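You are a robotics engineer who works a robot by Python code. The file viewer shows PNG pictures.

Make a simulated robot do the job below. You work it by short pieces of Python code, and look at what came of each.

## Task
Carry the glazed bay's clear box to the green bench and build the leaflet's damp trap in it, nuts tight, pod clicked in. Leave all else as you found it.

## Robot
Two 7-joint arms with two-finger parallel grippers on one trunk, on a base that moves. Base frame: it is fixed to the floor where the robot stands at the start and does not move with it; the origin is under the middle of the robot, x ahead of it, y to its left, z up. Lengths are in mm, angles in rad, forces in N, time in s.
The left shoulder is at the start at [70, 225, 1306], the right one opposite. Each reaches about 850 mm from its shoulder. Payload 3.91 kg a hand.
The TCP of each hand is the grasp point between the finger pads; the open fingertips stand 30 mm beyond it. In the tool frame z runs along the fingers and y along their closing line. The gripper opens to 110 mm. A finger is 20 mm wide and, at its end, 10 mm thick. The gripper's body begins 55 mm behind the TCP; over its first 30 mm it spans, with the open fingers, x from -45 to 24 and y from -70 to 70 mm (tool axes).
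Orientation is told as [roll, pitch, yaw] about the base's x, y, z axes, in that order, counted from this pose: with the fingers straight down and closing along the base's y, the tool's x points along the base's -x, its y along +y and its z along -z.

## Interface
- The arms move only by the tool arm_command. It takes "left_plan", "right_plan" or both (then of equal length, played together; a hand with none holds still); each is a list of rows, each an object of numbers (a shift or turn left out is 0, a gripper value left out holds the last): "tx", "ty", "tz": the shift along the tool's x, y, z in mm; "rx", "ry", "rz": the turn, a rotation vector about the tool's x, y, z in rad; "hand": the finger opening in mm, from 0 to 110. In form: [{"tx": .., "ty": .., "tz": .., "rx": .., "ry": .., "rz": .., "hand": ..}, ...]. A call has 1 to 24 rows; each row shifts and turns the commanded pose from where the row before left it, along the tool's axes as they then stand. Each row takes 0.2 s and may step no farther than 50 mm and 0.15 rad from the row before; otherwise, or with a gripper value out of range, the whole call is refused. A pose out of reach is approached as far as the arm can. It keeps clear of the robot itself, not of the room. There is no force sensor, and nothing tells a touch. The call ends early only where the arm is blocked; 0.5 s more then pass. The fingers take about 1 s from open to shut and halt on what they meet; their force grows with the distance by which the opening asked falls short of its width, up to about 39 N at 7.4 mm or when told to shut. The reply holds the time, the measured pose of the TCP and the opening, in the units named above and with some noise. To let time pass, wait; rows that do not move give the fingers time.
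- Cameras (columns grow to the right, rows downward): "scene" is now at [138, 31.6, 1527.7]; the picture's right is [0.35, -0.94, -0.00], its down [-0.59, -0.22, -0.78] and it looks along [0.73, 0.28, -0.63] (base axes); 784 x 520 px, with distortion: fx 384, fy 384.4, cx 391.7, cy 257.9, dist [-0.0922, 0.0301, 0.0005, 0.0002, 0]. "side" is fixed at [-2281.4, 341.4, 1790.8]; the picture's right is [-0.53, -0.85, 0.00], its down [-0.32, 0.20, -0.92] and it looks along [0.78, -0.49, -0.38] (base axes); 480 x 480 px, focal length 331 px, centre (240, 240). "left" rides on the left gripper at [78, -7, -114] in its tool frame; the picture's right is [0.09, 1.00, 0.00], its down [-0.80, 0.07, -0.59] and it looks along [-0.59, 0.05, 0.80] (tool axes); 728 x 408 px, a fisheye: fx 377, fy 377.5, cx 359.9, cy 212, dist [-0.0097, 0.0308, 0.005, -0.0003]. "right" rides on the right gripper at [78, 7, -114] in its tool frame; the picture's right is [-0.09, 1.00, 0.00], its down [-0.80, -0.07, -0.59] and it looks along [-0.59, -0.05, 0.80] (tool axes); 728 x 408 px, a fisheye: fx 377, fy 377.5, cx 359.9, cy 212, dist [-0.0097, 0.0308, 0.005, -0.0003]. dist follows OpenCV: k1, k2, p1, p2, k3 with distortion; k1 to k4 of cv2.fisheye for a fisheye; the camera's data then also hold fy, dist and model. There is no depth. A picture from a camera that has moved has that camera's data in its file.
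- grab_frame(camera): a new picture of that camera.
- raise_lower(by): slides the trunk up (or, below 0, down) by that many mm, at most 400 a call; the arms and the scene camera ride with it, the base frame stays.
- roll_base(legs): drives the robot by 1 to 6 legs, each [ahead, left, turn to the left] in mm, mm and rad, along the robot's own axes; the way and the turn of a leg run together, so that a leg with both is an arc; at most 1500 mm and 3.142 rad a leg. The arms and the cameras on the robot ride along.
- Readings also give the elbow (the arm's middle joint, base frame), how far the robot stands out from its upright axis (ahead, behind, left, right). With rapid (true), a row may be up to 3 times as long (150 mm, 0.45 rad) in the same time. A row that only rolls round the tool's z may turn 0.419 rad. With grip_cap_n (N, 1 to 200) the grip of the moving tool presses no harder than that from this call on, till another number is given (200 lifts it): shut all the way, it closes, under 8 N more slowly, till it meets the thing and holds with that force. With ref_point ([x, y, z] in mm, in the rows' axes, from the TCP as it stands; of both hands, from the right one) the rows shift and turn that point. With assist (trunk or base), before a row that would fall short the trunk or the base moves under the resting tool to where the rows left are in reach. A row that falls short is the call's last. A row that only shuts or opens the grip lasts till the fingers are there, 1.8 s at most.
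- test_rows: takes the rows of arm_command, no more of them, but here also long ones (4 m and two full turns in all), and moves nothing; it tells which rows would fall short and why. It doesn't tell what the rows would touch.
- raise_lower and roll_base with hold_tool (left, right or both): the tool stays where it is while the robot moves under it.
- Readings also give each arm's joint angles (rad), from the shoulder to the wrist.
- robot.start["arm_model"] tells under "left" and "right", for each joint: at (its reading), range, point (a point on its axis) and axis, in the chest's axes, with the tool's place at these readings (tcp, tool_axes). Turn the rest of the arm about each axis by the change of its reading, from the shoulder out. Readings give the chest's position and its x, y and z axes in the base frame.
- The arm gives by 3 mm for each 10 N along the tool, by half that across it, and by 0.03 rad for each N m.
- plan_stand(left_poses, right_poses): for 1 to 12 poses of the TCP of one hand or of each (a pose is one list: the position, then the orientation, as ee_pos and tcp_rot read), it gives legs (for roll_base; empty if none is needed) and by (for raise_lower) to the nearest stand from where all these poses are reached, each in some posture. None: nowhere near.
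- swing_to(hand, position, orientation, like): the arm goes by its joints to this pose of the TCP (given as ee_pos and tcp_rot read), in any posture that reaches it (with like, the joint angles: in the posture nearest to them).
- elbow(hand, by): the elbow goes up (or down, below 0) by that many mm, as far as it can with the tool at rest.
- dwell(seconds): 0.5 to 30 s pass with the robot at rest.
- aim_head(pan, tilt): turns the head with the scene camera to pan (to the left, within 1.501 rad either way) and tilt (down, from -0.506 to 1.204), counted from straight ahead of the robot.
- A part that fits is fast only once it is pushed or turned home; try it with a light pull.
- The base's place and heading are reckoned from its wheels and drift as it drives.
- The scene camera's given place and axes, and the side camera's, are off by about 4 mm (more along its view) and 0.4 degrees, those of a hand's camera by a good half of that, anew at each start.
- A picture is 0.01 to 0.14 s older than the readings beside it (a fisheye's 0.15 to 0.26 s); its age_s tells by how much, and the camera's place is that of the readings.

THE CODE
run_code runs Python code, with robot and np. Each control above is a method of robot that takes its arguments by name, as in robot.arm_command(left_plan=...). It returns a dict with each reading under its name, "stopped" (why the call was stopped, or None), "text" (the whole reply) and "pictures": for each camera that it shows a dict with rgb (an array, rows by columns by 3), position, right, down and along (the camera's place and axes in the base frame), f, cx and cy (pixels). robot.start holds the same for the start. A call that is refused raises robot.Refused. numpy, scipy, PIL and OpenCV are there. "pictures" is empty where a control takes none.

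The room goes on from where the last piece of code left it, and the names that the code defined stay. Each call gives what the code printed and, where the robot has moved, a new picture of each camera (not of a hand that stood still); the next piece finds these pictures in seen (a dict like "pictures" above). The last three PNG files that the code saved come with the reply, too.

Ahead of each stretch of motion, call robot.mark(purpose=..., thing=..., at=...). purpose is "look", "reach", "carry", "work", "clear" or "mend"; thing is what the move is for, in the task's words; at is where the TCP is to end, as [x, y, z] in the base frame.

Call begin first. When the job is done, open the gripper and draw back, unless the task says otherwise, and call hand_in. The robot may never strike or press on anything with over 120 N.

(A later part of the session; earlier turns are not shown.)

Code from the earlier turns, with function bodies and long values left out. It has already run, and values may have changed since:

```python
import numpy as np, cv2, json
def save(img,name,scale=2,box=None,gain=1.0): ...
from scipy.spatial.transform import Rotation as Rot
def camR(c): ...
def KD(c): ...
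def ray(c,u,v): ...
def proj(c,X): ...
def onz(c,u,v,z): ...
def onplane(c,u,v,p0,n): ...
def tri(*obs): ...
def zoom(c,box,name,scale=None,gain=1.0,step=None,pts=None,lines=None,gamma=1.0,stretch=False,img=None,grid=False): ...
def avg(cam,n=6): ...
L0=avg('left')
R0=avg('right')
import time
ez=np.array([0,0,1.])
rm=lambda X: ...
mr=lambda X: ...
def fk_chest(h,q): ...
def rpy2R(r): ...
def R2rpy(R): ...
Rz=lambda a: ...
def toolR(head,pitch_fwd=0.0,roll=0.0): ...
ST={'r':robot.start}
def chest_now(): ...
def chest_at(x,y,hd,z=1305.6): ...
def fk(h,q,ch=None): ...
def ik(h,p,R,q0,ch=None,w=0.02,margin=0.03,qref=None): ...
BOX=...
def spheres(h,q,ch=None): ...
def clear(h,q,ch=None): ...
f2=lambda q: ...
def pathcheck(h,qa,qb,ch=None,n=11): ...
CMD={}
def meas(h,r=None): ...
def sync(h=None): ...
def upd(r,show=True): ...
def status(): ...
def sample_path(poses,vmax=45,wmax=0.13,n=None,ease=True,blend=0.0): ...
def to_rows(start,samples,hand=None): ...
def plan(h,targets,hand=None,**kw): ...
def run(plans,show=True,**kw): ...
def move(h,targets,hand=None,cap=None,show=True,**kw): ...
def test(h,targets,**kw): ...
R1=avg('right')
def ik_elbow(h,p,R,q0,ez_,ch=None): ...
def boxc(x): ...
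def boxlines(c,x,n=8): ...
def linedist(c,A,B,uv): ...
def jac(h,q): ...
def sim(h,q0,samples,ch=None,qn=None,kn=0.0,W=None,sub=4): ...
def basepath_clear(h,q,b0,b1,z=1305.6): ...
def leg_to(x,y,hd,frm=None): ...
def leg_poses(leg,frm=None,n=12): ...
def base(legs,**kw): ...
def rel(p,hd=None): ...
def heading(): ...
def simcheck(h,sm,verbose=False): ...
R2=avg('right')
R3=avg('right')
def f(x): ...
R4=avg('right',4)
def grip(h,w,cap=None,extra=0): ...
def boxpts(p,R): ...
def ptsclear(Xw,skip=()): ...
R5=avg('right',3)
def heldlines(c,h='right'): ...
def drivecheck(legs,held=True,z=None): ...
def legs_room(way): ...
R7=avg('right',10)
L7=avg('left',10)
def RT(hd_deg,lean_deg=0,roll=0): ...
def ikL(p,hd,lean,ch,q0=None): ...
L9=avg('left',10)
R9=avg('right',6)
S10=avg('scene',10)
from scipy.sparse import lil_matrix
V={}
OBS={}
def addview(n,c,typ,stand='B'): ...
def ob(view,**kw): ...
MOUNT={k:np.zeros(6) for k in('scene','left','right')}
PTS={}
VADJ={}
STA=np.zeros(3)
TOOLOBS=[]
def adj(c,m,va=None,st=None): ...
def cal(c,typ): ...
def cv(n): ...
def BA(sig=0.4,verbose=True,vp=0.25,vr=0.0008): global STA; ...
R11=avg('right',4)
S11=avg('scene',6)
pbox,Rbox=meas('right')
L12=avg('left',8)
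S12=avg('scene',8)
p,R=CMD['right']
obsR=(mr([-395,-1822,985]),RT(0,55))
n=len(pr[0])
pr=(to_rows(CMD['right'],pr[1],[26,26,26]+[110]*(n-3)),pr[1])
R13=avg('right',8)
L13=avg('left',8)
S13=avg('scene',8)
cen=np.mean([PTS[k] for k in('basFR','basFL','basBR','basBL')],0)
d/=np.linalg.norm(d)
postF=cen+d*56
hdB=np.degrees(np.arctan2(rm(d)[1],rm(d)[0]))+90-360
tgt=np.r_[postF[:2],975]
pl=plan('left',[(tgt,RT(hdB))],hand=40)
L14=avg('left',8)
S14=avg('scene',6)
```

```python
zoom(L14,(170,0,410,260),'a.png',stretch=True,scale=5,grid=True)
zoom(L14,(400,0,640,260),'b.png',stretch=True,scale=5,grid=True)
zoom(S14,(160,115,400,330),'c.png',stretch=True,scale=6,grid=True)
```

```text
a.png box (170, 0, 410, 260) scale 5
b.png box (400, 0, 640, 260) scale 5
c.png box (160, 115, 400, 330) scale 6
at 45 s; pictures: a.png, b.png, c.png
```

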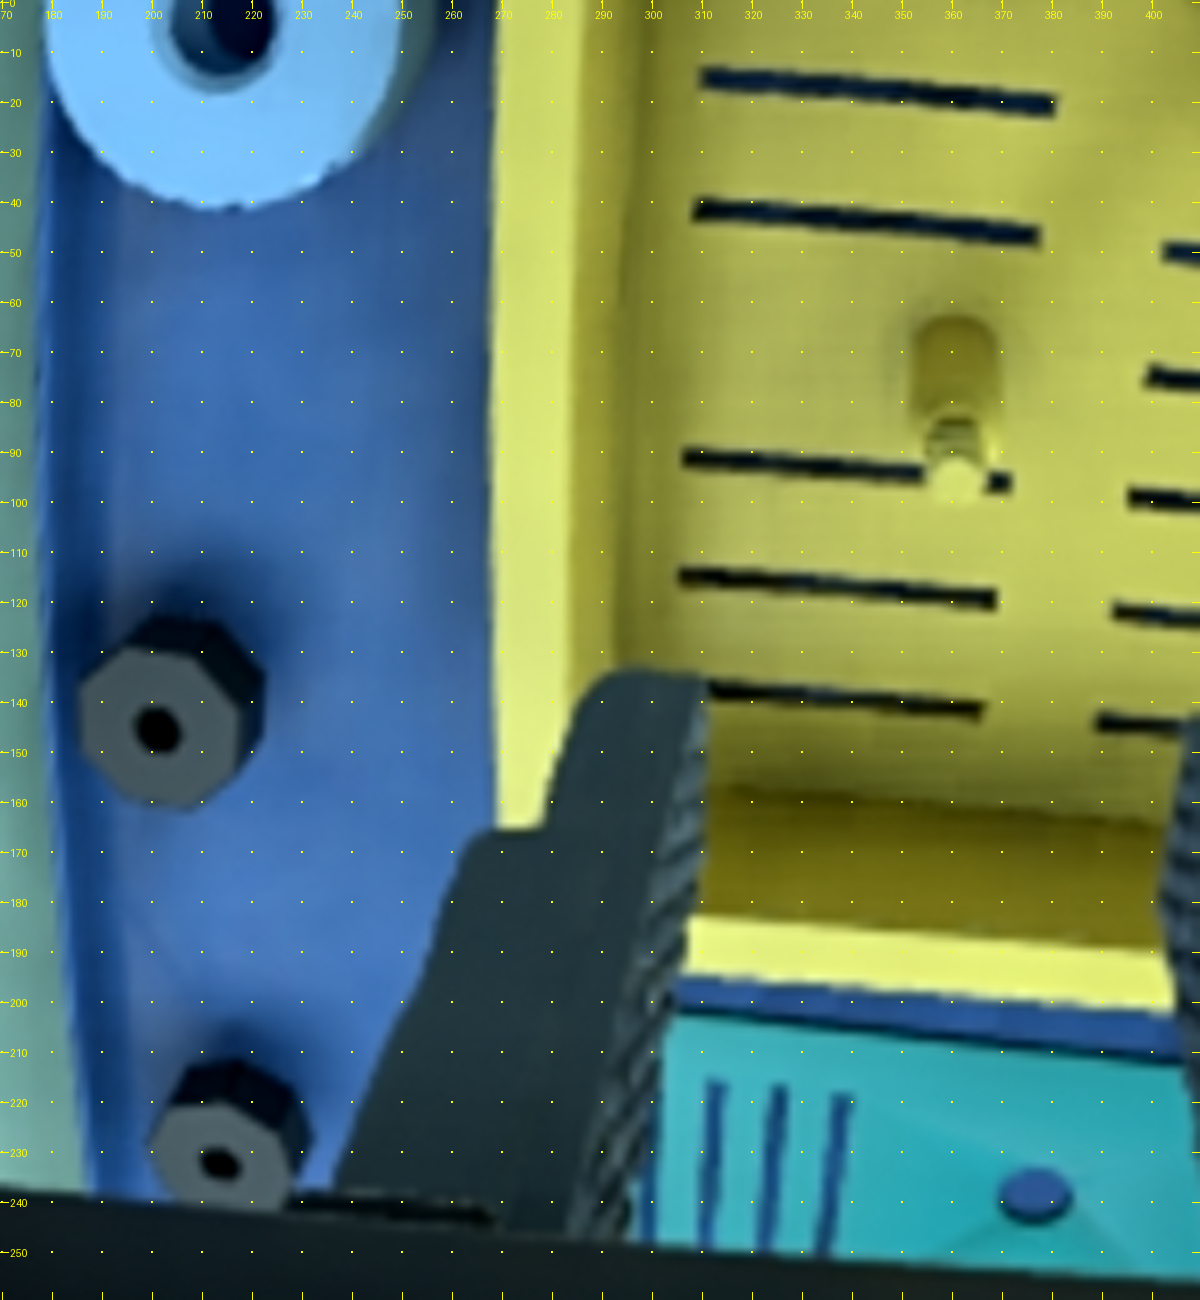

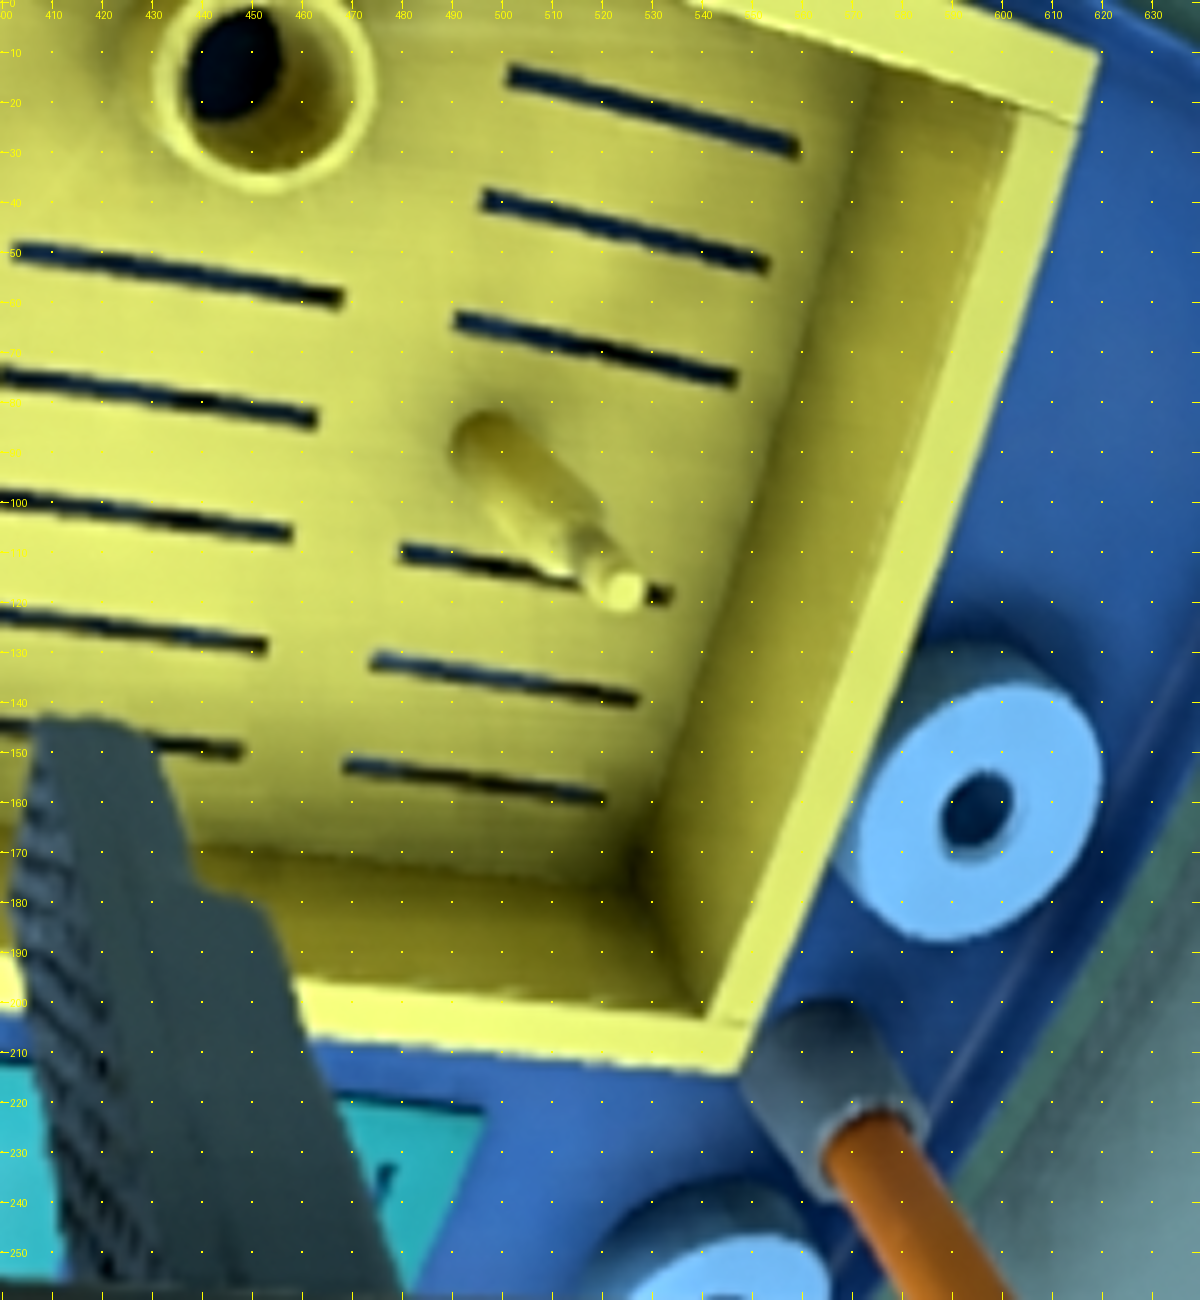

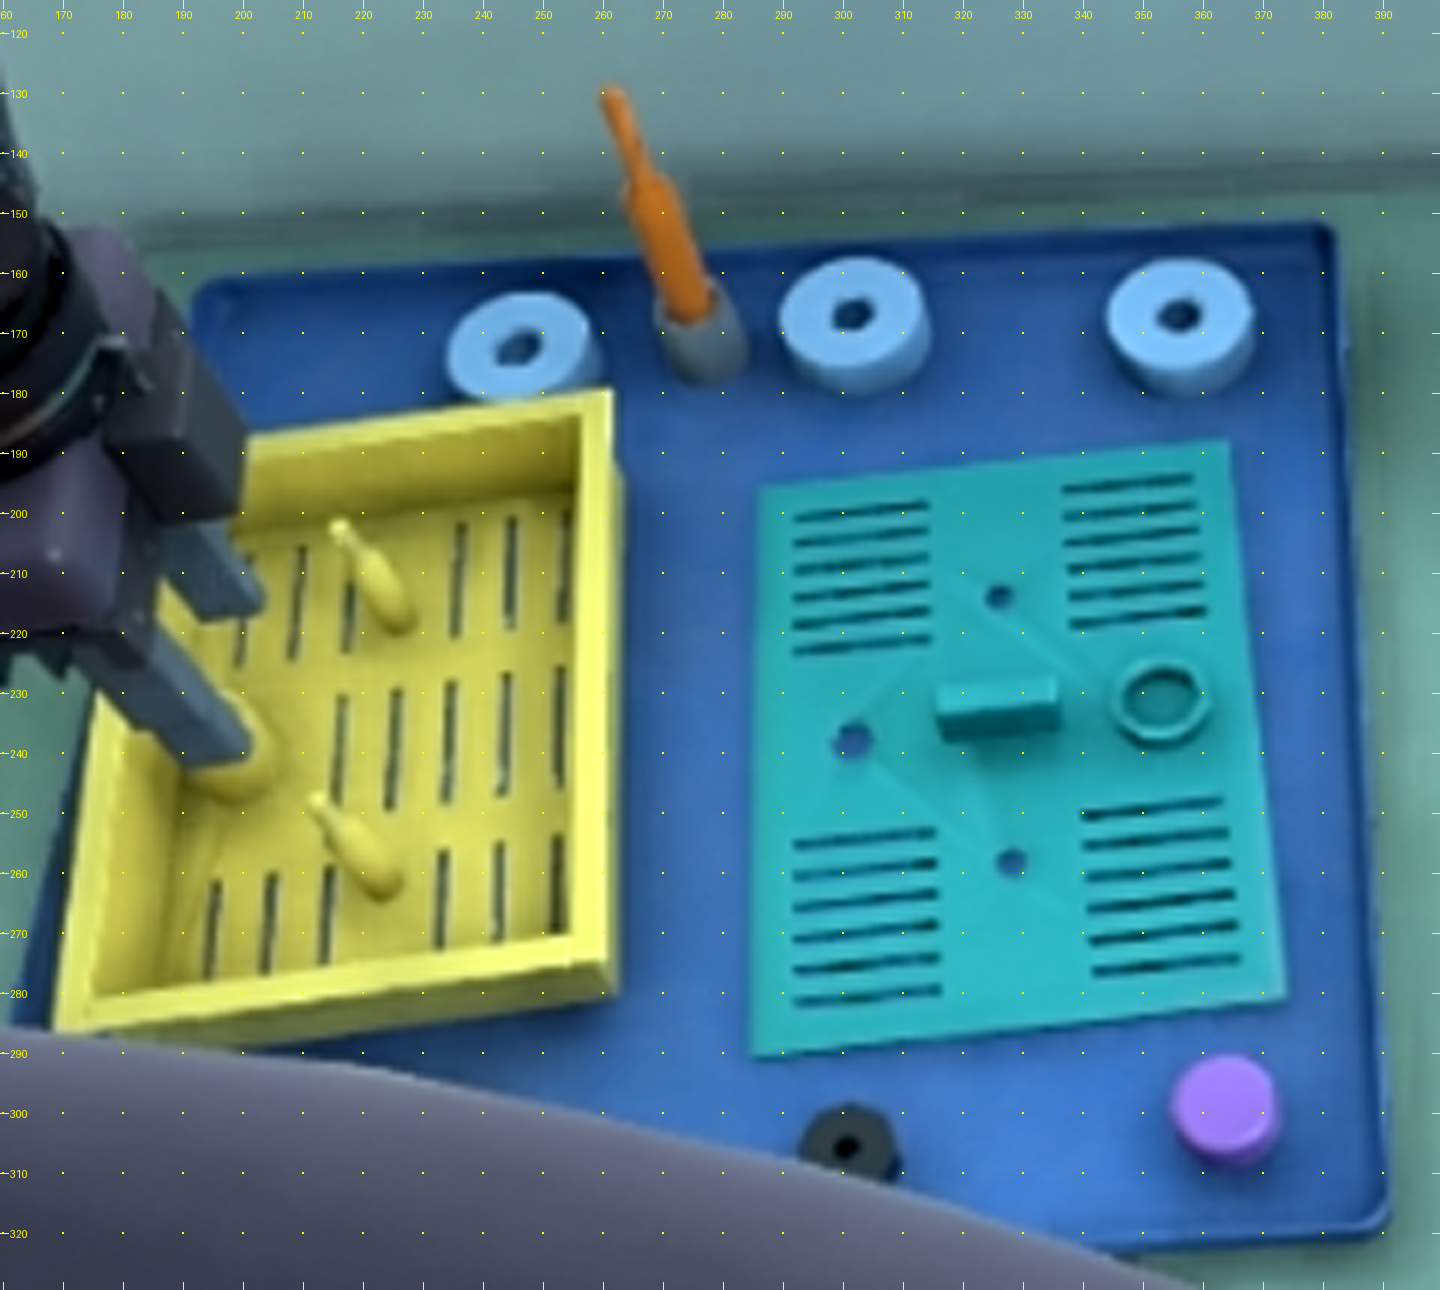

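```python
addview('L14',L14,'left');addview('S14',S14,'scene')
ob('L14',basBR=(547.3,214.6),basBL=(619.7,10.5),postB=(524,117.7),postF=(361,96),ring3=(595.3,162),nut1=(213.7,232.3),nut2=(201.2,145.7),lidH1=(376.7,239),lidBL=(497.3,222.7),ringF=(213.3,5),tube=(452.4,16),basBRi=(540.7,203.3),basBLi=(603.3,21.7),
 sf0=(468.3,152.6),sf1=(473.8,131.5),sf2=(479.7,109.7),sf4=(490.5,63.3),sf5=(496,39.2),sf6=(501.2,14.3),sb0=(520.3,159.3),sb1=(527,139.7),sb2=(533.7,118.8),sb4=(547,75.5),sb6=(559.3,29.3),
 sm0=(448,150),sm1=(453,128.8),sm2=(458,106.3),sm3=(463,83.5),sm4=(468,59.3))
ob('L9',sf0=(568,44.5),sf1=(583.3,39),sf2=(598.4,34),sf4=(628,24.5),sf5=(642,20.3),sf6=(655.8,16.3),sb0=(574,81.3),sb1=(588.6,76.3),sb2=(602.8,71.7),sb4=(630.3,62.7),sb6=(657,54.3),
 sm0=(565,29.7),sm1=(580.7,24.6),sm2=(596,19.8),sm3=(611.2,15.2),sm4=(626,10.5),basBRi=(576,110.7),basBLi=(687.3,73.5))
ob('S14',sf0=(253,218.5),sf1=(244.3,219.5),sf2=(235.3,221),sf4=(217.3,223.5),sf5=(208.2,224.7),sb1=(244.8,200.5),sb2=(236.2,201.5),sm0=(253,225.3),sm1=(243.8,226.5),sm2=(234.6,227.7),sm3=(225.4,229),sm4=(216.4,230.2),
 basBR=(261.3,179),basFR=(260.4,274.4),basFL=(168.2,286.3),postB=(215.8,202.3),postF=(212.3,247.7),ring3=(245.9,172.4),ring2=(301.6,166.7),ring1=(356,166.9),lidBR=(364.3,187.5),lidBL=(285.7,195.5),lidFL=(284.4,290.5),lidFR=(374,280.6),floattop=(261.3,129.8),lidH1=(328,258.2),nut1=(300.5,305.7),basBRi=(256.2,183.3))
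ob('S10',tube=(193.8,235.5),postF=(212,247.8))
ob('L7',nut2=(469,170.3))
zoom(L14,(590,270,650,330),'a.png',stretch=True,grid=True)
ob('L14',floattop=(622.3,312.5))
def toolobs(n,h,pts):
    c=V[n][0]
    # hand pose from the nominal camera pose
    Rc=camR(c);Rt=Rc@CAMT[h][1].T;pt=np.array(c['position'])-Rt@CAMT[h][0]
    for x,uv in pts: TOOLOBS.append((n,(pt,Rt),x,*uv,1.5))
def camintool(h,n=8):
    a=[];b=[]
    for i in range(n):
        r=robot.grab_frame(camera=h);c=r['pictures'][h]
        p,R=meas(h,r) if h+'_ee_pos' in r else meas(h)
        a.append(R.T@(c['position']-p));b.append(R.T@camR(c))
    print(h,list(r.keys()),np.mean(a,0),np.std(a,0).round(2).tolist())
    return np.mean(a,0),Rot.from_matrix(b).mean().as_matrix()
CAMT={h:camintool(h) for h in('left','right')}
for h in CAMT: print(np.round(CAMT[h][0],2).tolist(),CAMT[h][1].round(4).tolist())
for h in CAMT:
    p,R=meas(h,robot.start);c=robot.start['pictures'][h];print(f2(R.T@(c['position']-p)),(R.T@camR(c)).round(4).tolist())
```

```text
a.png box (590, 270, 650, 330) scale 18
left ['stopped', 'text', 'taken', 'pictures'] [  78.3   -8.  -113.9] [0.0, 0.0, 0.0]
right ['stopped', 'text', 'taken', 'pictures'] [  78.8    8.1 -114. ] [0.0, 0.0, 0.0]
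[78.32, -7.98, -113.91] [[0.0903, -0.8017, -0.5908], [0.9959, 0.0729, 0.0533], [0.0003, -0.5932, 0.805]]
[78.83, 8.08, -114.04] [[-0.0872, -0.8006, -0.5928], [0.9962, -0.0689, -0.0535], [0.002, -0.5952, 0.8036]]
[75.82, -5.84, -115.02] [[0.0878, -0.8013, -0.5918], [0.9961, 0.0699, 0.0531], [-0.0012, -0.5941, 0.8044]]
[75.37, 7.71, -114.24] [[-0.0872, -0.8026, -0.5901], [0.9962, -0.0695, -0.0527], [0.0013, -0.5924, 0.8056]]
at 45 s; pictures: a.png
```

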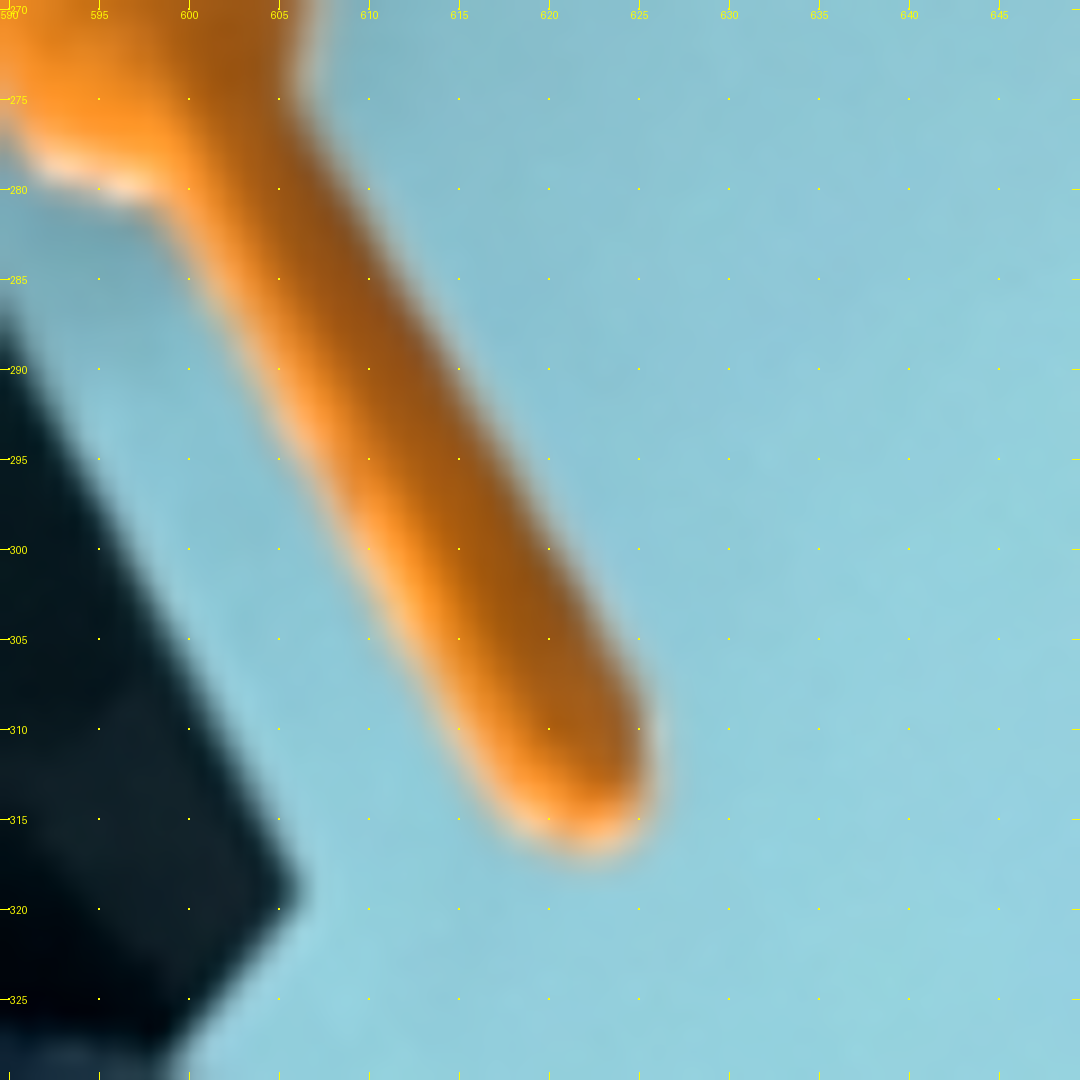

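```python
rec=[('L0',L0,[524.4,110.6,1165.4],[-0.001,0.001,0.001]),('L7',L7,[-734.4,-1421.1,1083.6],[-0.005,-0.197,-2.117]),('L9',L9,[-905.0,-1686.3,1083.8],[-0.004,-0.192,-2.56]),('L13',L13,[-904.4,-1683.1,1083.3],[-0.005,-0.198,-2.561]),('L14',L14,[-697.8,-1811.5,972.1],[0.004,-0.001,2.736]),
('R0',R0,[443.1,11.8,1261.7],[0.001,-0.002,0.0]),('R1',R1,[487.6,-231.5,1141.3],[-0.001,-0.781,0.298]),('R2',R2,[558.1,-15.8,1141.6],[-0.003,-0.781,0.954]),('R3',R3,[736.9,211.4,1145.0],[-0.003,-0.817,1.398]),('R4',R4,[685.4,283.2,1140.6],[0.002,-0.855,1.358]),('R5',R5,[693.7,335.3,1097.4],[-0.001,-0.856,1.358]),('R7',R7,[-1079.8,-1314.6,1136.5],[0.002,-0.854,-1.812]),('R9',R9,[-1084.3,-1382.4,984.0],[0.001,-0.857,-0.539]),('R11',R11,[-1080.6,-1380.2,897.2],[-0.005,-0.856,-0.512]),('R13',R13,[-1261.5,-1373.1,983.2],[-0.002,-0.958,-0.527])]
for n,c,p,r_ in rec:
    R=rpy2R(r_);h='left' if n[0]=='L' else 'right'
    print(n,f2(R.T@(c['position']-np.array(p))),np.round(Rot.from_matrix(R.T@camR(c)@CAMT[h][1].T).as_rotvec(),4).tolist())
r=ST['r']
for h in('left','right'):
    p,R=meas(h);c=r['pictures'].get(h)
    if c: print(h,f2(R.T@(c['position']-p)),c['position'])
print(L14['position'],robot.grab_frame(camera='left')['text'])
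```

```text
L0 [75.82, -5.84, -115.02] [-0.0016, -0.001, 0.0025]
L7 [77.75, -4.25, -114.41] [-0.0022, -0.0019, 0.0019]
L9 [78.88, -7.53, -114.02] [-0.0014, -0.0033, 0.0024]
L13 [76.53, -6.87, -113.74] [-0.0018, -0.0002, 0.0029]
L14 [78.32, -7.98, -113.91] [0.0, 0.0, -0.0]
R0 [75.37, 7.71, -114.24] [-0.0011, 0.0033, 0.0]
R1 [76.9, 7.55, -112.7] [-0.0003, -0.0004, 0.0039]
R2 [77.44, 6.8, -114.37] [-0.0012, -0.0003, 0.0017]
R3 [76.11, 7.97, -112.96] [-0.0021, -0.0001, 0.0011]
R4 [76.93, 7.22, -114.2] [-0.0018, 0.0006, 0.0019]
R5 [76.43, 6.45, -114.77] [-0.0039, 0.0032, 0.0013]
R7 [79.63, 7.03, -114.35] [0.0004, 0.0005, 0.0006]
R9 [76.77, 7.29, -114.29] [-0.0038, 0.0, 0.0016]
R11 [78.55, 7.67, -114.34] [-0.0002, 0.0, 0.0022]
R13 [75.98, 6.53, -113.48] [-0.0004, -0.0003, -0.0]
[ -622.4 -1834.7  1085.9] taken
at 45 s; pictures: none, as the robot has not moved
```

```python
np.set_printoptions(precision=2)
def gray(c): return cv2.cvtColor(np.clip(c['rgb'],0,255).astype(np.float32),cv2.COLOR_RGB2GRAY)
def track(c1,c2,pts,win=15,guess=None):
    g1=np.clip(gray(c1),0,255).astype(np.uint8);g2=np.clip(gray(c2)*gray(c1).mean()/gray(c2).mean(),0,255).astype(np.uint8)
    p=np.float32(pts).reshape(-1,1,2);g=p.copy() if guess is None else np.float32(guess).reshape(-1,1,2)
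    q,st,_=cv2.calcOpticalFlowPyrLK(g1,g2,p,g,winSize=(win,win),maxLevel=1,flags=cv2.OPTFLOW_USE_INITIAL_FLOW,criteria=(3,50,0.001));return q.reshape(-1,2)
ks=['lidH2','lidHf','ring1','ring3','basBR','basBL','sock','standc']
p9=np.array([[o[1:] for o in OBS[k] if o[0]=='L9'][0] for k in ks])
for n,c in(('L12',L12),('L13',L13)):
    print(n,c['position']-L9['position'],Rot.from_matrix(camR(c)@camR(L9).T).as_rotvec()*1000)
    X=np.array([PTS[k] for k in ks])
    print(' actual',(track(L9,c,p9)-p9).T);print(' predicted',(proj(c,X)-proj(L9,X)).T)
ks=['lidH2','lidHf','lidH1','pod','basFR','leafBL']
p9=np.array([[o[1:] for o in OBS[k] if o[0]=='S10'][0] for k in ks]);X=np.array([PTS[k] for k in ks])
for n,c in(('S11',S11),('S12',S12),('S13',S13),('S14',S14)):
    print(n,c['position']-S10['position']);print(' actual',(track(S10,c,p9)-p9).mean(0),' predicted',(proj(c,X)-proj(S10,X)).mean(0))
```

```text
L12 [-0.1  1.4 -0.8] [-1.06  2.8  -1.57]
 actual [[-0.38 -0.04  0.08  0.25 -0.01  0.19 -0.13 -0.26]
 [-0.37 -0.54 -0.08 -0.24 -0.33 -0.41 -0.36  0.07]]
 predicted [[ 1.68  1.77  1.55  1.49  1.58  1.55  1.69  1.46]
 [-0.09 -0.06 -0.19 -0.09 -0.03  0.01 -0.07 -0.2 ]]
L13 [-0.4  1.5 -0.9] [-1.23  2.73 -1.55]
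 actual [[ 0.03 -0.13  0.01  0.35  0.07  0.02 -0.03  0.03]
 [-0.11 -0.22  0.02 -0.16 -0.15 -0.14 -0.07  0.08]]
 predicted [[ 1.88  1.99  1.72  1.68  1.79  1.73  1.88  1.57]
 [-0.2  -0.19 -0.26 -0.17 -0.12 -0.08 -0.2  -0.26]]
S11 [ 2.9  2.1 -0.2]
 actual [ 0.39 -0.73]  predicted [ 0.41 -0.7 ]
S12 [ 0.4  0.1 -1. ]
 actual [ 0.06 -0.41]  predicted [ 0.06 -0.33]
S13 [-0.4 -0.1 -1.1]
 actual [-0.08 -0.32]  predicted [-0.13 -0.26]
S14 [ 1.  -0.4  0.6]
 actual [ 0.43 -0.05]  predicted [0.35 0.02]
at 45 s; pictures: none, as the robot has not moved
```

```python
def nomX(h):
    s=-1 if h=='left' else 1;a=np.radians(36.35);Rr_=Rz(s*np.radians(5))
    return Rr_@np.array([77.8,0,-114.0]),Rr_@np.array([[0,-np.cos(a),-np.sin(a)],[1,0,0],[0,-np.sin(a),np.cos(a)]])
NX={h:nomX(h) for h in('left','right')};print(NX['left'][0],NX['left'][1].round(4).tolist())
EXP=lambda v:Rot.from_rotvec(v).as_matrix()
LOGM=lambda R:Rot.from_matrix(R).as_rotvec()
OC=mr([0,-1850,950])
def offs(o,P): return (EXP(o[3:])@(P[0]-OC)+OC+o[:3],EXP(o[3:])@P[1])
def tcp_from_cam(c,h):
    Rt=camR(c)@NX[h][1].T;return np.array(c['position'],float)-Rt@NX[h][0],Rt
def cam_from_tcp(c,h,P,m=None):
    m=MOUNT[h] if m is None else m
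    R=P[1]@NX[h][1];p=P[0]+P[1]@NX[h][0]+R@m[:3];R=R@EXP(m[3:])
    d=dict(c);d.update(position=p,right=R[:,0],down=R[:,1],along=R[:,2]);return d
VCMD={};LOG={'left':[],'right':[]}
def rd(p,r_): return (np.array(p,float),rpy2R(r_))
VCMD['L9']=rd([-905.0,-1686.3,1083.8],[-0.004,-0.192,-2.56]);VCMD['R9']=rd([-1084.3,-1382.4,984.0],[0.001,-0.857,-0.539])
VCMD['L14']=CMD['left'];VCMD['R13']=CMD['right']
LOG['left']=[[VCMD['L9'],VCMD['L9']],[VCMD['L9'],rd([-904.1,-1684.2,1084.3],[-0.002,-0.197,-2.561])],[VCMD['L9'],rd([-904.4,-1683.1,1083.3],[-0.005,-0.198,-2.561])],[VCMD['L9'],tcp_from_cam(L13,'left')],[CMD['left'],meas('left')]]
LOG['right']=[[VCMD['R9'],VCMD['R9']],[CMD['right'],rd([-1261.5,-1373.1,983.2],[-0.002,-0.958,-0.527])],[CMD['right'],meas('right')]]
def logread(h):
    m=meas(h)
    if not LOG[h] or np.linalg.norm(m[0]-LOG[h][-1][1][0])>0.6: LOG[h].append([CMD[h],m])
def vpose(n,va,st):
    c,t,s_=V[n];p,R=tcp_from_cam(c,t);p=p+va[:3];R=EXP(va[3:])@R
    if s_=='A':
        o=np.array([-762.5,-939.3,0]);p=Rz(st[2])@(p-o)+o+[st[0],st[1],0];R=Rz(st[2])@R
    return p,R
def vcam(n,M,va,st):
    c,t,s_=V[n]
    if t=='scene': return adj(c,M[t],va,st if s_=='A' else None)
    return cam_from_tcp(c,t,vpose(n,va,st),M[t])
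def cv(n): return vcam(n,MOUNT,VADJ.get(n,np.zeros(6)),STA)
def vtcp(n): return vpose(n,VADJ.get(n,np.zeros(6)),STA)
def cal(c,typ,P=None):
    if typ=='scene': return adj(c,MOUNT[typ])
    return cam_from_tcp(c,typ,P or CMD[typ])
FING=[]
TRK=dict(p=0.45,r=0.0015)
def BA(sig=0.4,verbose=True,show=None):
    global STA
    vs=list(V);ks=[k for k in OBS if len(OBS[k])>=2];ts=list(MOUNT);hs=['left','right']
    for k in ks:
        if k not in PTS: PTS[k]=tri(*[(cv(n),u,v) for n,u,v in OBS[k]])[0]
    N0=33;N1=N0+6*len(vs)
    x0=np.r_[np.concatenate([MOUNT[t] for t in ts]),STA,np.zeros(12),np.concatenate([VADJ.get(n,np.zeros(6)) for n in vs]),np.concatenate([PTS[k] for k in ks])]
    per={n:np.array([(i,u,v) for i,k in enumerate(ks) for (m,u,v) in OBS[k] if m==n]) for n in vs}
    def un(x): return {t:x[6*i:6*i+6] for i,t in enumerate(ts)},x[18:21],{'left':x[21:27],'right':x[27:33]},x[N0:N1].reshape(-1,6),x[N1:].reshape(-1,3)
    def f(x,mode=0):
        M,st,O,va,X=un(x);r=[];det={};dep=[]
        def add(e,cols):
            r.append(e)
            if mode==1: dep.extend([cols]*len(e))
        for j,n in enumerate(vs):
            c,t,s_=V[n];a=per[n];vc=list(range(N0+6*j,N0+6*j+6));mc=list(range(6*ts.index(t),6*ts.index(t)+6))+[18,19,20]
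            if len(a):
                e=proj(vcam(n,M,va[j],st),X[a[:,0].astype(int)])-a[:,1:];r.append(e.ravel()/sig)
                if mode==1:
                    for i in a[:,0].astype(int): dep.extend([vc+mc+[N1+3*i,N1+3*i+1,N1+3*i+2]]*2)
                if mode==2: det[n]=[(ks[int(i)],ee) for i,ee in zip(a[:,0],e)]
            add(va[j]/(np.r_[[.25]*3,[.0006]*3] if t=='scene' else np.r_[[1.]*3,[.0017]*3]),vc)
            if n in VCMD:
                P=vpose(n,va[j],st);Q=offs(O[t],VCMD[n]);e=np.r_[P[0]-Q[0],LOGM(P[1]@Q[1].T)]
                add(e/np.r_[[TRK['p']]*3,[TRK['r']]*3],vc+list(range(21,33)))
                if mode==2: det[n+'trk']=e
        for h in hs:
            for Q,m in LOG[h]:
                Q=offs(O[h],Q);add(np.r_[(m[0]-Q[0])/1.2,LOGM(m[1]@Q[1].T)/.0025],list(range(21,33)))
        for h,pt,u,v in FING:
            e=proj(cam_from_tcp(V['L9' if h=='left' else 'R9'][0],h,(np.zeros(3),np.eye(3)),M[h]),pt)[0]-(u,v);add(e/1.5,list(range(18)))
            if mode==2: det.setdefault('fing',[]).append((h,e))
        for t in ts:
            a,b=(3.5,0.007) if t=='scene' else (2.2,0.004);add(M[t]/np.r_[[a]*3,[b]*3],list(range(18)))
        add(st/[6,6,0.01],[18,19,20])
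        return det if mode==2 else dep if mode==1 else np.concatenate(r)
    dep=f(x0,1);Sp=lil_matrix((len(dep),len(x0)),dtype=int)
    for i,c_ in enumerate(dep): Sp[i,c_]=1
    from scipy.optimize._numdiff import approx_derivative,group_columns
    Sp=Sp.tocsr();grp=group_columns(Sp);x=x0.copy()
    for it in range(6):
        r0=f(x);J=approx_derivative(f,x,method='2-point',abs_step=1e-5,f0=r0,sparsity=(Sp,grp)).toarray()
        w=1/np.sqrt(np.sqrt(1+(r0/2.0)**2));Jw=J*w[:,None];H=Jw.T@Jw;dx=-np.linalg.solve(H+1e-6*np.eye(len(x)),Jw.T@(r0*w));x+=dx
        if np.abs(dx).max()<0.01:break
    M,st,O,va,X=un(x);sd=np.sqrt(np.diag(np.linalg.inv(H+1e-6*np.eye(len(x)))));det=f(x,2)
    MOUNT.update(M);STA=st;VADJ.update(dict(zip(vs,va)));PTS.update(dict(zip(ks,X)))
    for h in hs:
        CMD[h]=offs(O[h],CMD[h])
        for l in LOG[h]: l[0]=offs(O[h],l[0])
        for n in VCMD:
            if n in V and V[n][1]==h: VCMD[n]=offs(O[h],VCMD[n])
        print(h,'cmd offset applied',O[h][:3],O[h][3:]*1000)
    for i,t in enumerate(ts): print(t,M[t][:3],np.degrees(M[t][3:]),'sd',sd[6*i:6*i+3],np.degrees(sd[6*i+3:6*i+6]))
    for n,d in det.items():
        if n.endswith('trk'): continue
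        print(n,'rms',round(float(np.sqrt(np.mean([e@e for k,e in d]))),2),[(k,f2(e)) for k,e in d if np.linalg.norm(e)>1.0],('va',f2(VADJ[n][:3])) if n in VADJ else '',('trk',f2(det[n+'trk'][:3]),f2(det[n+'trk'][3:]*1000)) if n+'trk' in det else '')
    if verbose:
        for i,k in enumerate(ks):
            if show is None or any(k.startswith(s_) for s_ in show): print(k,rm(PTS[k]),sd[N1+3*i:][:3])
FING+=[('left',(10,-55.1,30),232,131),('left',(-10,-55.1,30),235.5,168),('left',(10,55.1,30),483,151.5),('left',(-10,55.1,30),473,186),('left',(10,-20.2,30),310.5,134.5),('left',(10,20.2,30),406.5,143)]
FING+=[('right',(10,-55.1,30),223,152),('right',(-10,-55.1,30),233.5,186),('right',(10,55.1,30),478,130),('right',(-10,55.1,30),476,168),('right',(10,-19.9,30),299,142.3),('right',(10,19.9,30),397.5,133)]
ob('L14',floattop=(621.5,313))
t0=time.time();BA();print(time.time()-t0)
```

```text
[  77.5    -6.78 -114.  ] [[0.0872, -0.8023, -0.5905], [0.9962, 0.0702, 0.0517], [0.0, -0.5927, 0.8054]]
left cmd offset applied [-0.34  1.61 -0.4 ] [-2.32  3.79  1.2 ]
right cmd offset applied [ 0.82 -0.77 -0.4 ] [-0.32 -0.17  0.71]
scene [-6.89  1.82  2.74] [-0.11  0.1  -0.23] sd [1.97 1.82 1.29] [0.14 0.14 0.09]
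left [ 1.27 -0.08 -1.51] [-0.32  0.   -0.06] sd [0.47 0.46 0.74] [0.12 0.1  0.1 ]
right [ 3.34 -0.23  1.92] [-0.17  0.27  0.13] sd [0.43 0.43 0.81] [0.1  0.1  0.11]
S7 rms 0.37 [] ('va', [0.03, -0.04, -0.02]) 
L7 rms 1.7 [('lidH1', [5.04, -2.21])] ('va', [-1.32, -0.02, -0.47]) 
R7 rms 2.33 [('lidH1', [-7.63, -3.85])] ('va', [0.55, 0.63, -0.3]) 
S10 rms 1.08 [('lidH1', [-1.79, -3.93])] ('va', [0.03, -0.02, 0.03]) 
L9 rms 0.32 [] ('va', [0.04, 0.79, 0.01]) ('trk', [0.27, -0.17, 0.46], [-1.14, -1.09, 0.49])
R13 rms 0.63 [('basBR', [-0.25, 1.12]), ('leafBL', [1.28, -0.69])] ('va', [-0.57, 0.68, -0.27]) ('trk', [0.05, -0.13, -0.16], [-0.84, 0.34, -0.78])
S13 rms 0.6 [] ('va', [-0.01, 0.03, 0.0]) 
L14 rms 6.71 [('lidH1', [-34.25, 13.23]), ('basBR', [-0.71, -0.83])] ('va', [-0.11, -0.78, 1.84]) ('trk', [-0.14, 0.09, -0.31], [1.23, 0.11, 1.92])
S14 rms 0.85 [('lidH1', [-1.84, -3.89])] ('va', [-0.03, 0.01, -0.02]) 
fing rms 1.76 [('left', [0.65, 1.72]), ('left', [-0.77, -1.56]), ('left', [-1.31, 1.3]), ('left', [1.02, -0.41]), ('left', [-0.45, -1.42]), ('right', [0.61, -1.42]), ('right', [1.43, 2.44]), ('right', [-1.3, 1.88]), ('right', [1.8, -0.64]), ('right', [-1.76, 0.65])]  
lidFR [    7.9  -1864.94   808.22] [0.77 0.72 0.96]
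lidFL [  183.76 -1849.92   807.82] [0.72 0.88 1.27]
lidBR [   26.47 -2095.64   807.94] [0.92 1.08 1.49]
lidBL [  203.04 -2081.12   808.46] [0.75 0.78 1.29]
lidH1 [  109.3  -1941.68   782.48] [0.92 1.48 1.78]
lidH2 [  109.55 -2028.05   807.31] [0.76 0.99 1.46]
lidHf [  158.59 -1968.82   807.71] [0.68 0.85 1.31]
pod [   27.29 -1820.41   826.26] [0.8  0.73 0.97]
nut1 [  145.56 -1809.74   825.12] [0.69 0.71 1.  ]
ringF [  352.63 -1803.54   822.46] [0.7  0.79 1.07]
ring1 [   44.34 -2145.94   822.16] [0.99 1.28 1.58]
ring2 [  170.36 -2152.06   822.1 ] [0.88 1.95 1.92]
floattop [  229.75 -2149.32   941.55] [0.78 0.85 1.11]
basFR [  221.2  -1867.28   848.31] [0.69 0.9  1.14]
basBR [  248.71 -2097.98   848.66] [0.74 0.79 1.18]
basBL [  424.87 -2076.88   849.29] [0.8  1.07 1.46]
basFL [  398.1  -1846.67   848.02] [0.89 1.19 1.44]
postB [  329.73 -2025.76   867.3 ] [0.7  0.72 1.13]
ring3 [  298.81 -2141.37   822.5 ] [0.85 1.02 1.46]
standc [ -114.54 -2103.99   801.  ] [2.26 1.44 2.86]
leafBL [ -130.91 -1913.81   804.69] [0.79 0.71 0.83]
sock [   49.95 -1978.3    814.88] [0.85 0.88 1.53]
bxFR [ -280.87 -1739.67   909.77] [1.17 0.69 0.69]
bxBR [ -279.14 -1906.04   909.48] [0.88 0.92 0.68]
bxFL [  -57.59 -1736.47   909.91] [1.07 0.75 0.91]
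bxBL [  -56.26 -1906.08   908.13] [0.93 0.89 0.85]
postF [  316.72 -1917.19   867.08] [0.68 0.63 1.19]
nut2 [  238.21 -1799.67   825.01] [0.69 0.78 1.03]
tube [  376.84 -1965.31   837.28] [0.75 0.78 1.83]
basBRi [  258.31 -2085.12   849.74] [0.78 0.8  1.25]
basBLi [  411.94 -2067.15   849.39] [0.81 1.07 1.52]
sf0 [  268.99 -2022.26   808.95] [0.74 0.73 1.29]
sf1 [  288.82 -2020.1    808.26] [0.74 0.74 1.31]
sf2 [  308.7  -2018.04   807.88] [0.74 0.75 1.33]
sf4 [  348.45 -2013.16   807.9 ] [0.75 0.79 1.4 ]
sf5 [  368.18 -2011.07   807.67] [0.76 0.82 1.44]
sf6 [  388.04 -2008.85   807.56] [0.77 0.85 1.53]
sb0 [  274.63 -2073.37   807.95] [0.82 0.83 1.43]
sb1 [  294.66 -2070.86   808.37] [0.79 0.84 1.41]
sb2 [  314.65 -2068.98   807.79] [0.79 0.86 1.43]
sb4 [  354.27 -2064.63   807.54] [0.81 0.93 1.54]
sb6 [  393.94 -2059.69   807.94] [0.82 1.01 1.65]
sm0 [  266.84 -2003.97   808.62] [0.73 0.7  1.26]
sm1 [  286.64 -2001.75   808.41] [0.73 0.71 1.27]
sm2 [  306.53 -1999.63   807.85] [0.73 0.72 1.3 ]
sm3 [  326.18 -1997.24   808.13] [0.73 0.74 1.32]
sm4 [  346.08 -1994.99   807.7 ] [0.74 0.76 1.36]
1.8445255756378174
at 45 s; pictures: none, as the robot has not moved
```

```python
OBS['lidH1']=[o for o in OBS['lidH1'] if o[0]!='L14'];ob('L14',lidHf=(376.7,239));del PTS['lidH1']
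BA(show=['post','bas','tube','bx','lid'])
d=PTS['postF']-PTS['postB'];print('spacing',np.linalg.norm(d[:2]),np.degrees(np.arctan2(rm(d)[1],rm(d)[0])))
for a,b in(('sm0','sb0'),('sf0','sf6'),('basBR','basBL'),('basFR','basBR'),('basFL','basBL')):
    e=rm(PTS[a]-PTS[b]);print(a,b,np.linalg.norm(e),np.degrees(np.arctan2(e[1],e[0])))
hdB=np.degrees(np.arctan2(rm(d)[1],rm(d)[0]))+90-360
gB=np.r_[PTS['postF'][:2],845]
robot.mark(purpose='reach',thing='yellow basket',at=gB.tolist())
r=move('left',(gB,RT(hdB)),hand=30,vmax=35);logread('left')
L15=avg('left',8);addview('L15',L15,'left');VCMD['L15']=CMD['left']
def showpred(n,box,name='a.png',keys=None,**kw):
    c=cv(n);ks=[k for k in (keys or PTS)];pp=proj(c,[PTS[k] for k in ks])
    ok=[i for i in range(len(ks)) if box[0]<pp[i,0]<box[2] and box[1]<pp[i,1]<box[3]]
    print({ks[i]:f2(pp[i].round(1)) for i in ok});zoom(V[n][0],box,name,stretch=True,grid=True,pts=pp[ok] if ok else None,**kw)
showpred('L15',(150,0,440,270),'a.png',scale=4);showpred('L15',(400,0,728,330),'b.png',scale=4)
```

```text
left cmd offset applied [-0.08 -0.05 -0.22] [-0.13  0.05  0.03]
right cmd offset applied [0.03 0.09 0.07] [ 0.01 -0.14  0.03]
scene [-4.72  1.4   3.07] [-0.16 -0.03 -0.25] sd [1.91 1.81 1.29] [0.13 0.13 0.09]
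left [ 1.11  0.13 -1.24] [-0.22  0.05 -0.09] sd [0.46 0.45 0.74] [0.12 0.1  0.1 ]
right [ 3.44 -0.17  2.17] [-0.15  0.27  0.12] sd [0.43 0.43 0.8 ] [0.1  0.1  0.11]
S7 rms 0.34 [] ('va', [0.01, -0.04, -0.03]) 
L7 rms 0.36 [] ('va', [-1.64, 0.62, 0.11]) 
R7 rms 0.35 [] ('va', [1.39, -0.03, -0.14]) 
S10 rms 0.34 [] ('va', [0.03, -0.02, 0.02]) 
L9 rms 0.3 [] ('va', [-0.1, 0.79, -0.01]) ('trk', [0.2, -0.13, 0.66], [-1.21, -0.97, 0.05])
R13 rms 0.58 [('leafBL', [1.16, -0.83])] ('va', [-0.55, 0.8, -0.22]) ('trk', [0.06, -0.09, -0.14], [-0.83, 0.15, -0.68])
S13 rms 0.61 [('leafBL', [-0.03, -1.05])] ('va', [0.0, 0.02, 0.0]) 
L14 rms 0.28 [('basBR', [-0.84, -0.58])] ('va', [-0.15, -0.88, 1.27]) ('trk', [-0.12, 0.04, -0.67], [0.73, -0.42, 3.09])
S14 rms 0.24 [] ('va', [-0.02, 0.02, -0.01]) 
fing rms 1.71 [('left', [0.55, 1.75]), ('left', [-0.52, -1.38]), ('left', [-1.11, 1.54]), ('left', [1.1, -0.4]), ('left', [-0.25, -1.31]), ('right', [0.21, -1.48]), ('right', [1.05, 2.45]), ('right', [-1.34, 1.88]), ('right', [1.48, -0.71]), ('right', [-1.94, 0.57])]  
lidFR [    7.56 -1864.54   808.37] [0.77 0.72 0.96]
lidFL [  183.39 -1849.46   807.94] [0.72 0.88 1.27]
lidBR [   26.64 -2094.85   808.18] [0.92 1.07 1.48]
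lidBL [  203.49 -2081.48   807.29] [0.74 0.77 1.27]
lidH1 [  100.23 -1917.91   808.51] [0.72 1.03 1.29]
lidH2 [  109.54 -2027.37   807.62] [0.75 0.97 1.45]
lidHf [  158.53 -1968.31   807.79] [0.67 0.63 1.1 ]
basFR [  220.74 -1866.73   848.68] [0.69 0.9  1.13]
basBR [  249.13 -2098.08   847.9 ] [0.74 0.79 1.17]
basBL [  425.43 -2076.96   848.53] [0.79 1.07 1.46]
basFL [  397.72 -1846.29   848.19] [0.89 1.19 1.44]
postB [  330.09 -2025.82   866.6 ] [0.7  0.72 1.12]
bxFR [ -281.17 -1739.59   909.96] [1.16 0.69 0.69]
bxBR [ -279.17 -1905.72   909.58] [0.87 0.92 0.68]
bxFL [  -58.29 -1736.32   910.04] [1.06 0.75 0.9 ]
bxBL [  -56.71 -1905.68   908.22] [0.93 0.88 0.84]
postF [  316.84 -1917.27   866.19] [0.68 0.63 1.19]
tube [  377.16 -1965.32   836.43] [0.75 0.78 1.83]
basBRi [  258.71 -2085.57   848.54] [0.78 0.8  1.25]
basBLi [  412.48 -2067.23   848.59] [0.8  1.07 1.52]
spacing 109.35138665484435 96.95727823001253
sm0 sb0 70.00893983589214 96.46798040295106
sf0 sf6 119.93250349384202 -173.43772352639849
basBR basBL 177.5658111123643 -173.1679292288081
basFR basBR 233.08155122941633 96.99616460723024
basFL basBL 232.32420217279625 96.85192551201997
left err [-0.33 -0.09  0.5 ] [0.003, -0.003, -0.005]
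["left joints allow a turn about the tool's z of: [3.665, -2.269]"]
t 47.1 stopped None base [-722.7, -1242.6, -2.558] chest [-724.9, -1244.4, 1303.7] head [0.421, 1.08]
  left [-696.2, -1814.5, 845.5] [-0.004, 0.002, 2.728] w 30.2 q [1.38, 1.61, -2.08, 1.76, -0.88, -0.12, 0.68] elbow [-490.6, -1718.2, 1292.4]
  right [-1260.5, -1375.2, 984.6] [-0.001, -0.958, -0.527] w 110.2 q [1.64, 0.63, -2.28, 1.12, -0.65, 1.26, 0.37] elbow [-1203.5, -1088.3, 1309.1]
{'postF': [359.0, 229.1]}
a.png box (150, 0, 440, 270) scale 4
{'lidBL': [539.6, 325.9], 'postB': [624.2, 245.2], 'ring3': [675.3, 255.9], 'tube': [526.5, 67.1], 'basBRi': [607.0, 323.7], 'sf0': [515.9, 254.9], 'sf1': [527.2, 228.4], 'sf2': [539.4, 199.3], 'sf4': [564.1, 133.0], 'sf5': [576.6, 96.0], 'sf6': [588.6, 56.5], 'sb0': [582.4, 256.8], 'sb1': [595.8, 233.3], 'sb2': [609.5, 206.7], 'sb4': [637.2, 147.9], 'sb6': [664.4, 80.8], 'sm0': [488.1, 253.3], 'sm1': [498.6, 226.6], 'sm2': [509.6, 196.4], 'sm3': [521.0, 164.1], 'sm4': [532.5, 127.7]}
b.png box (400, 0, 728, 330) scale 4
at 47 s; pictures: scene, left, side, a.png, b.png
```

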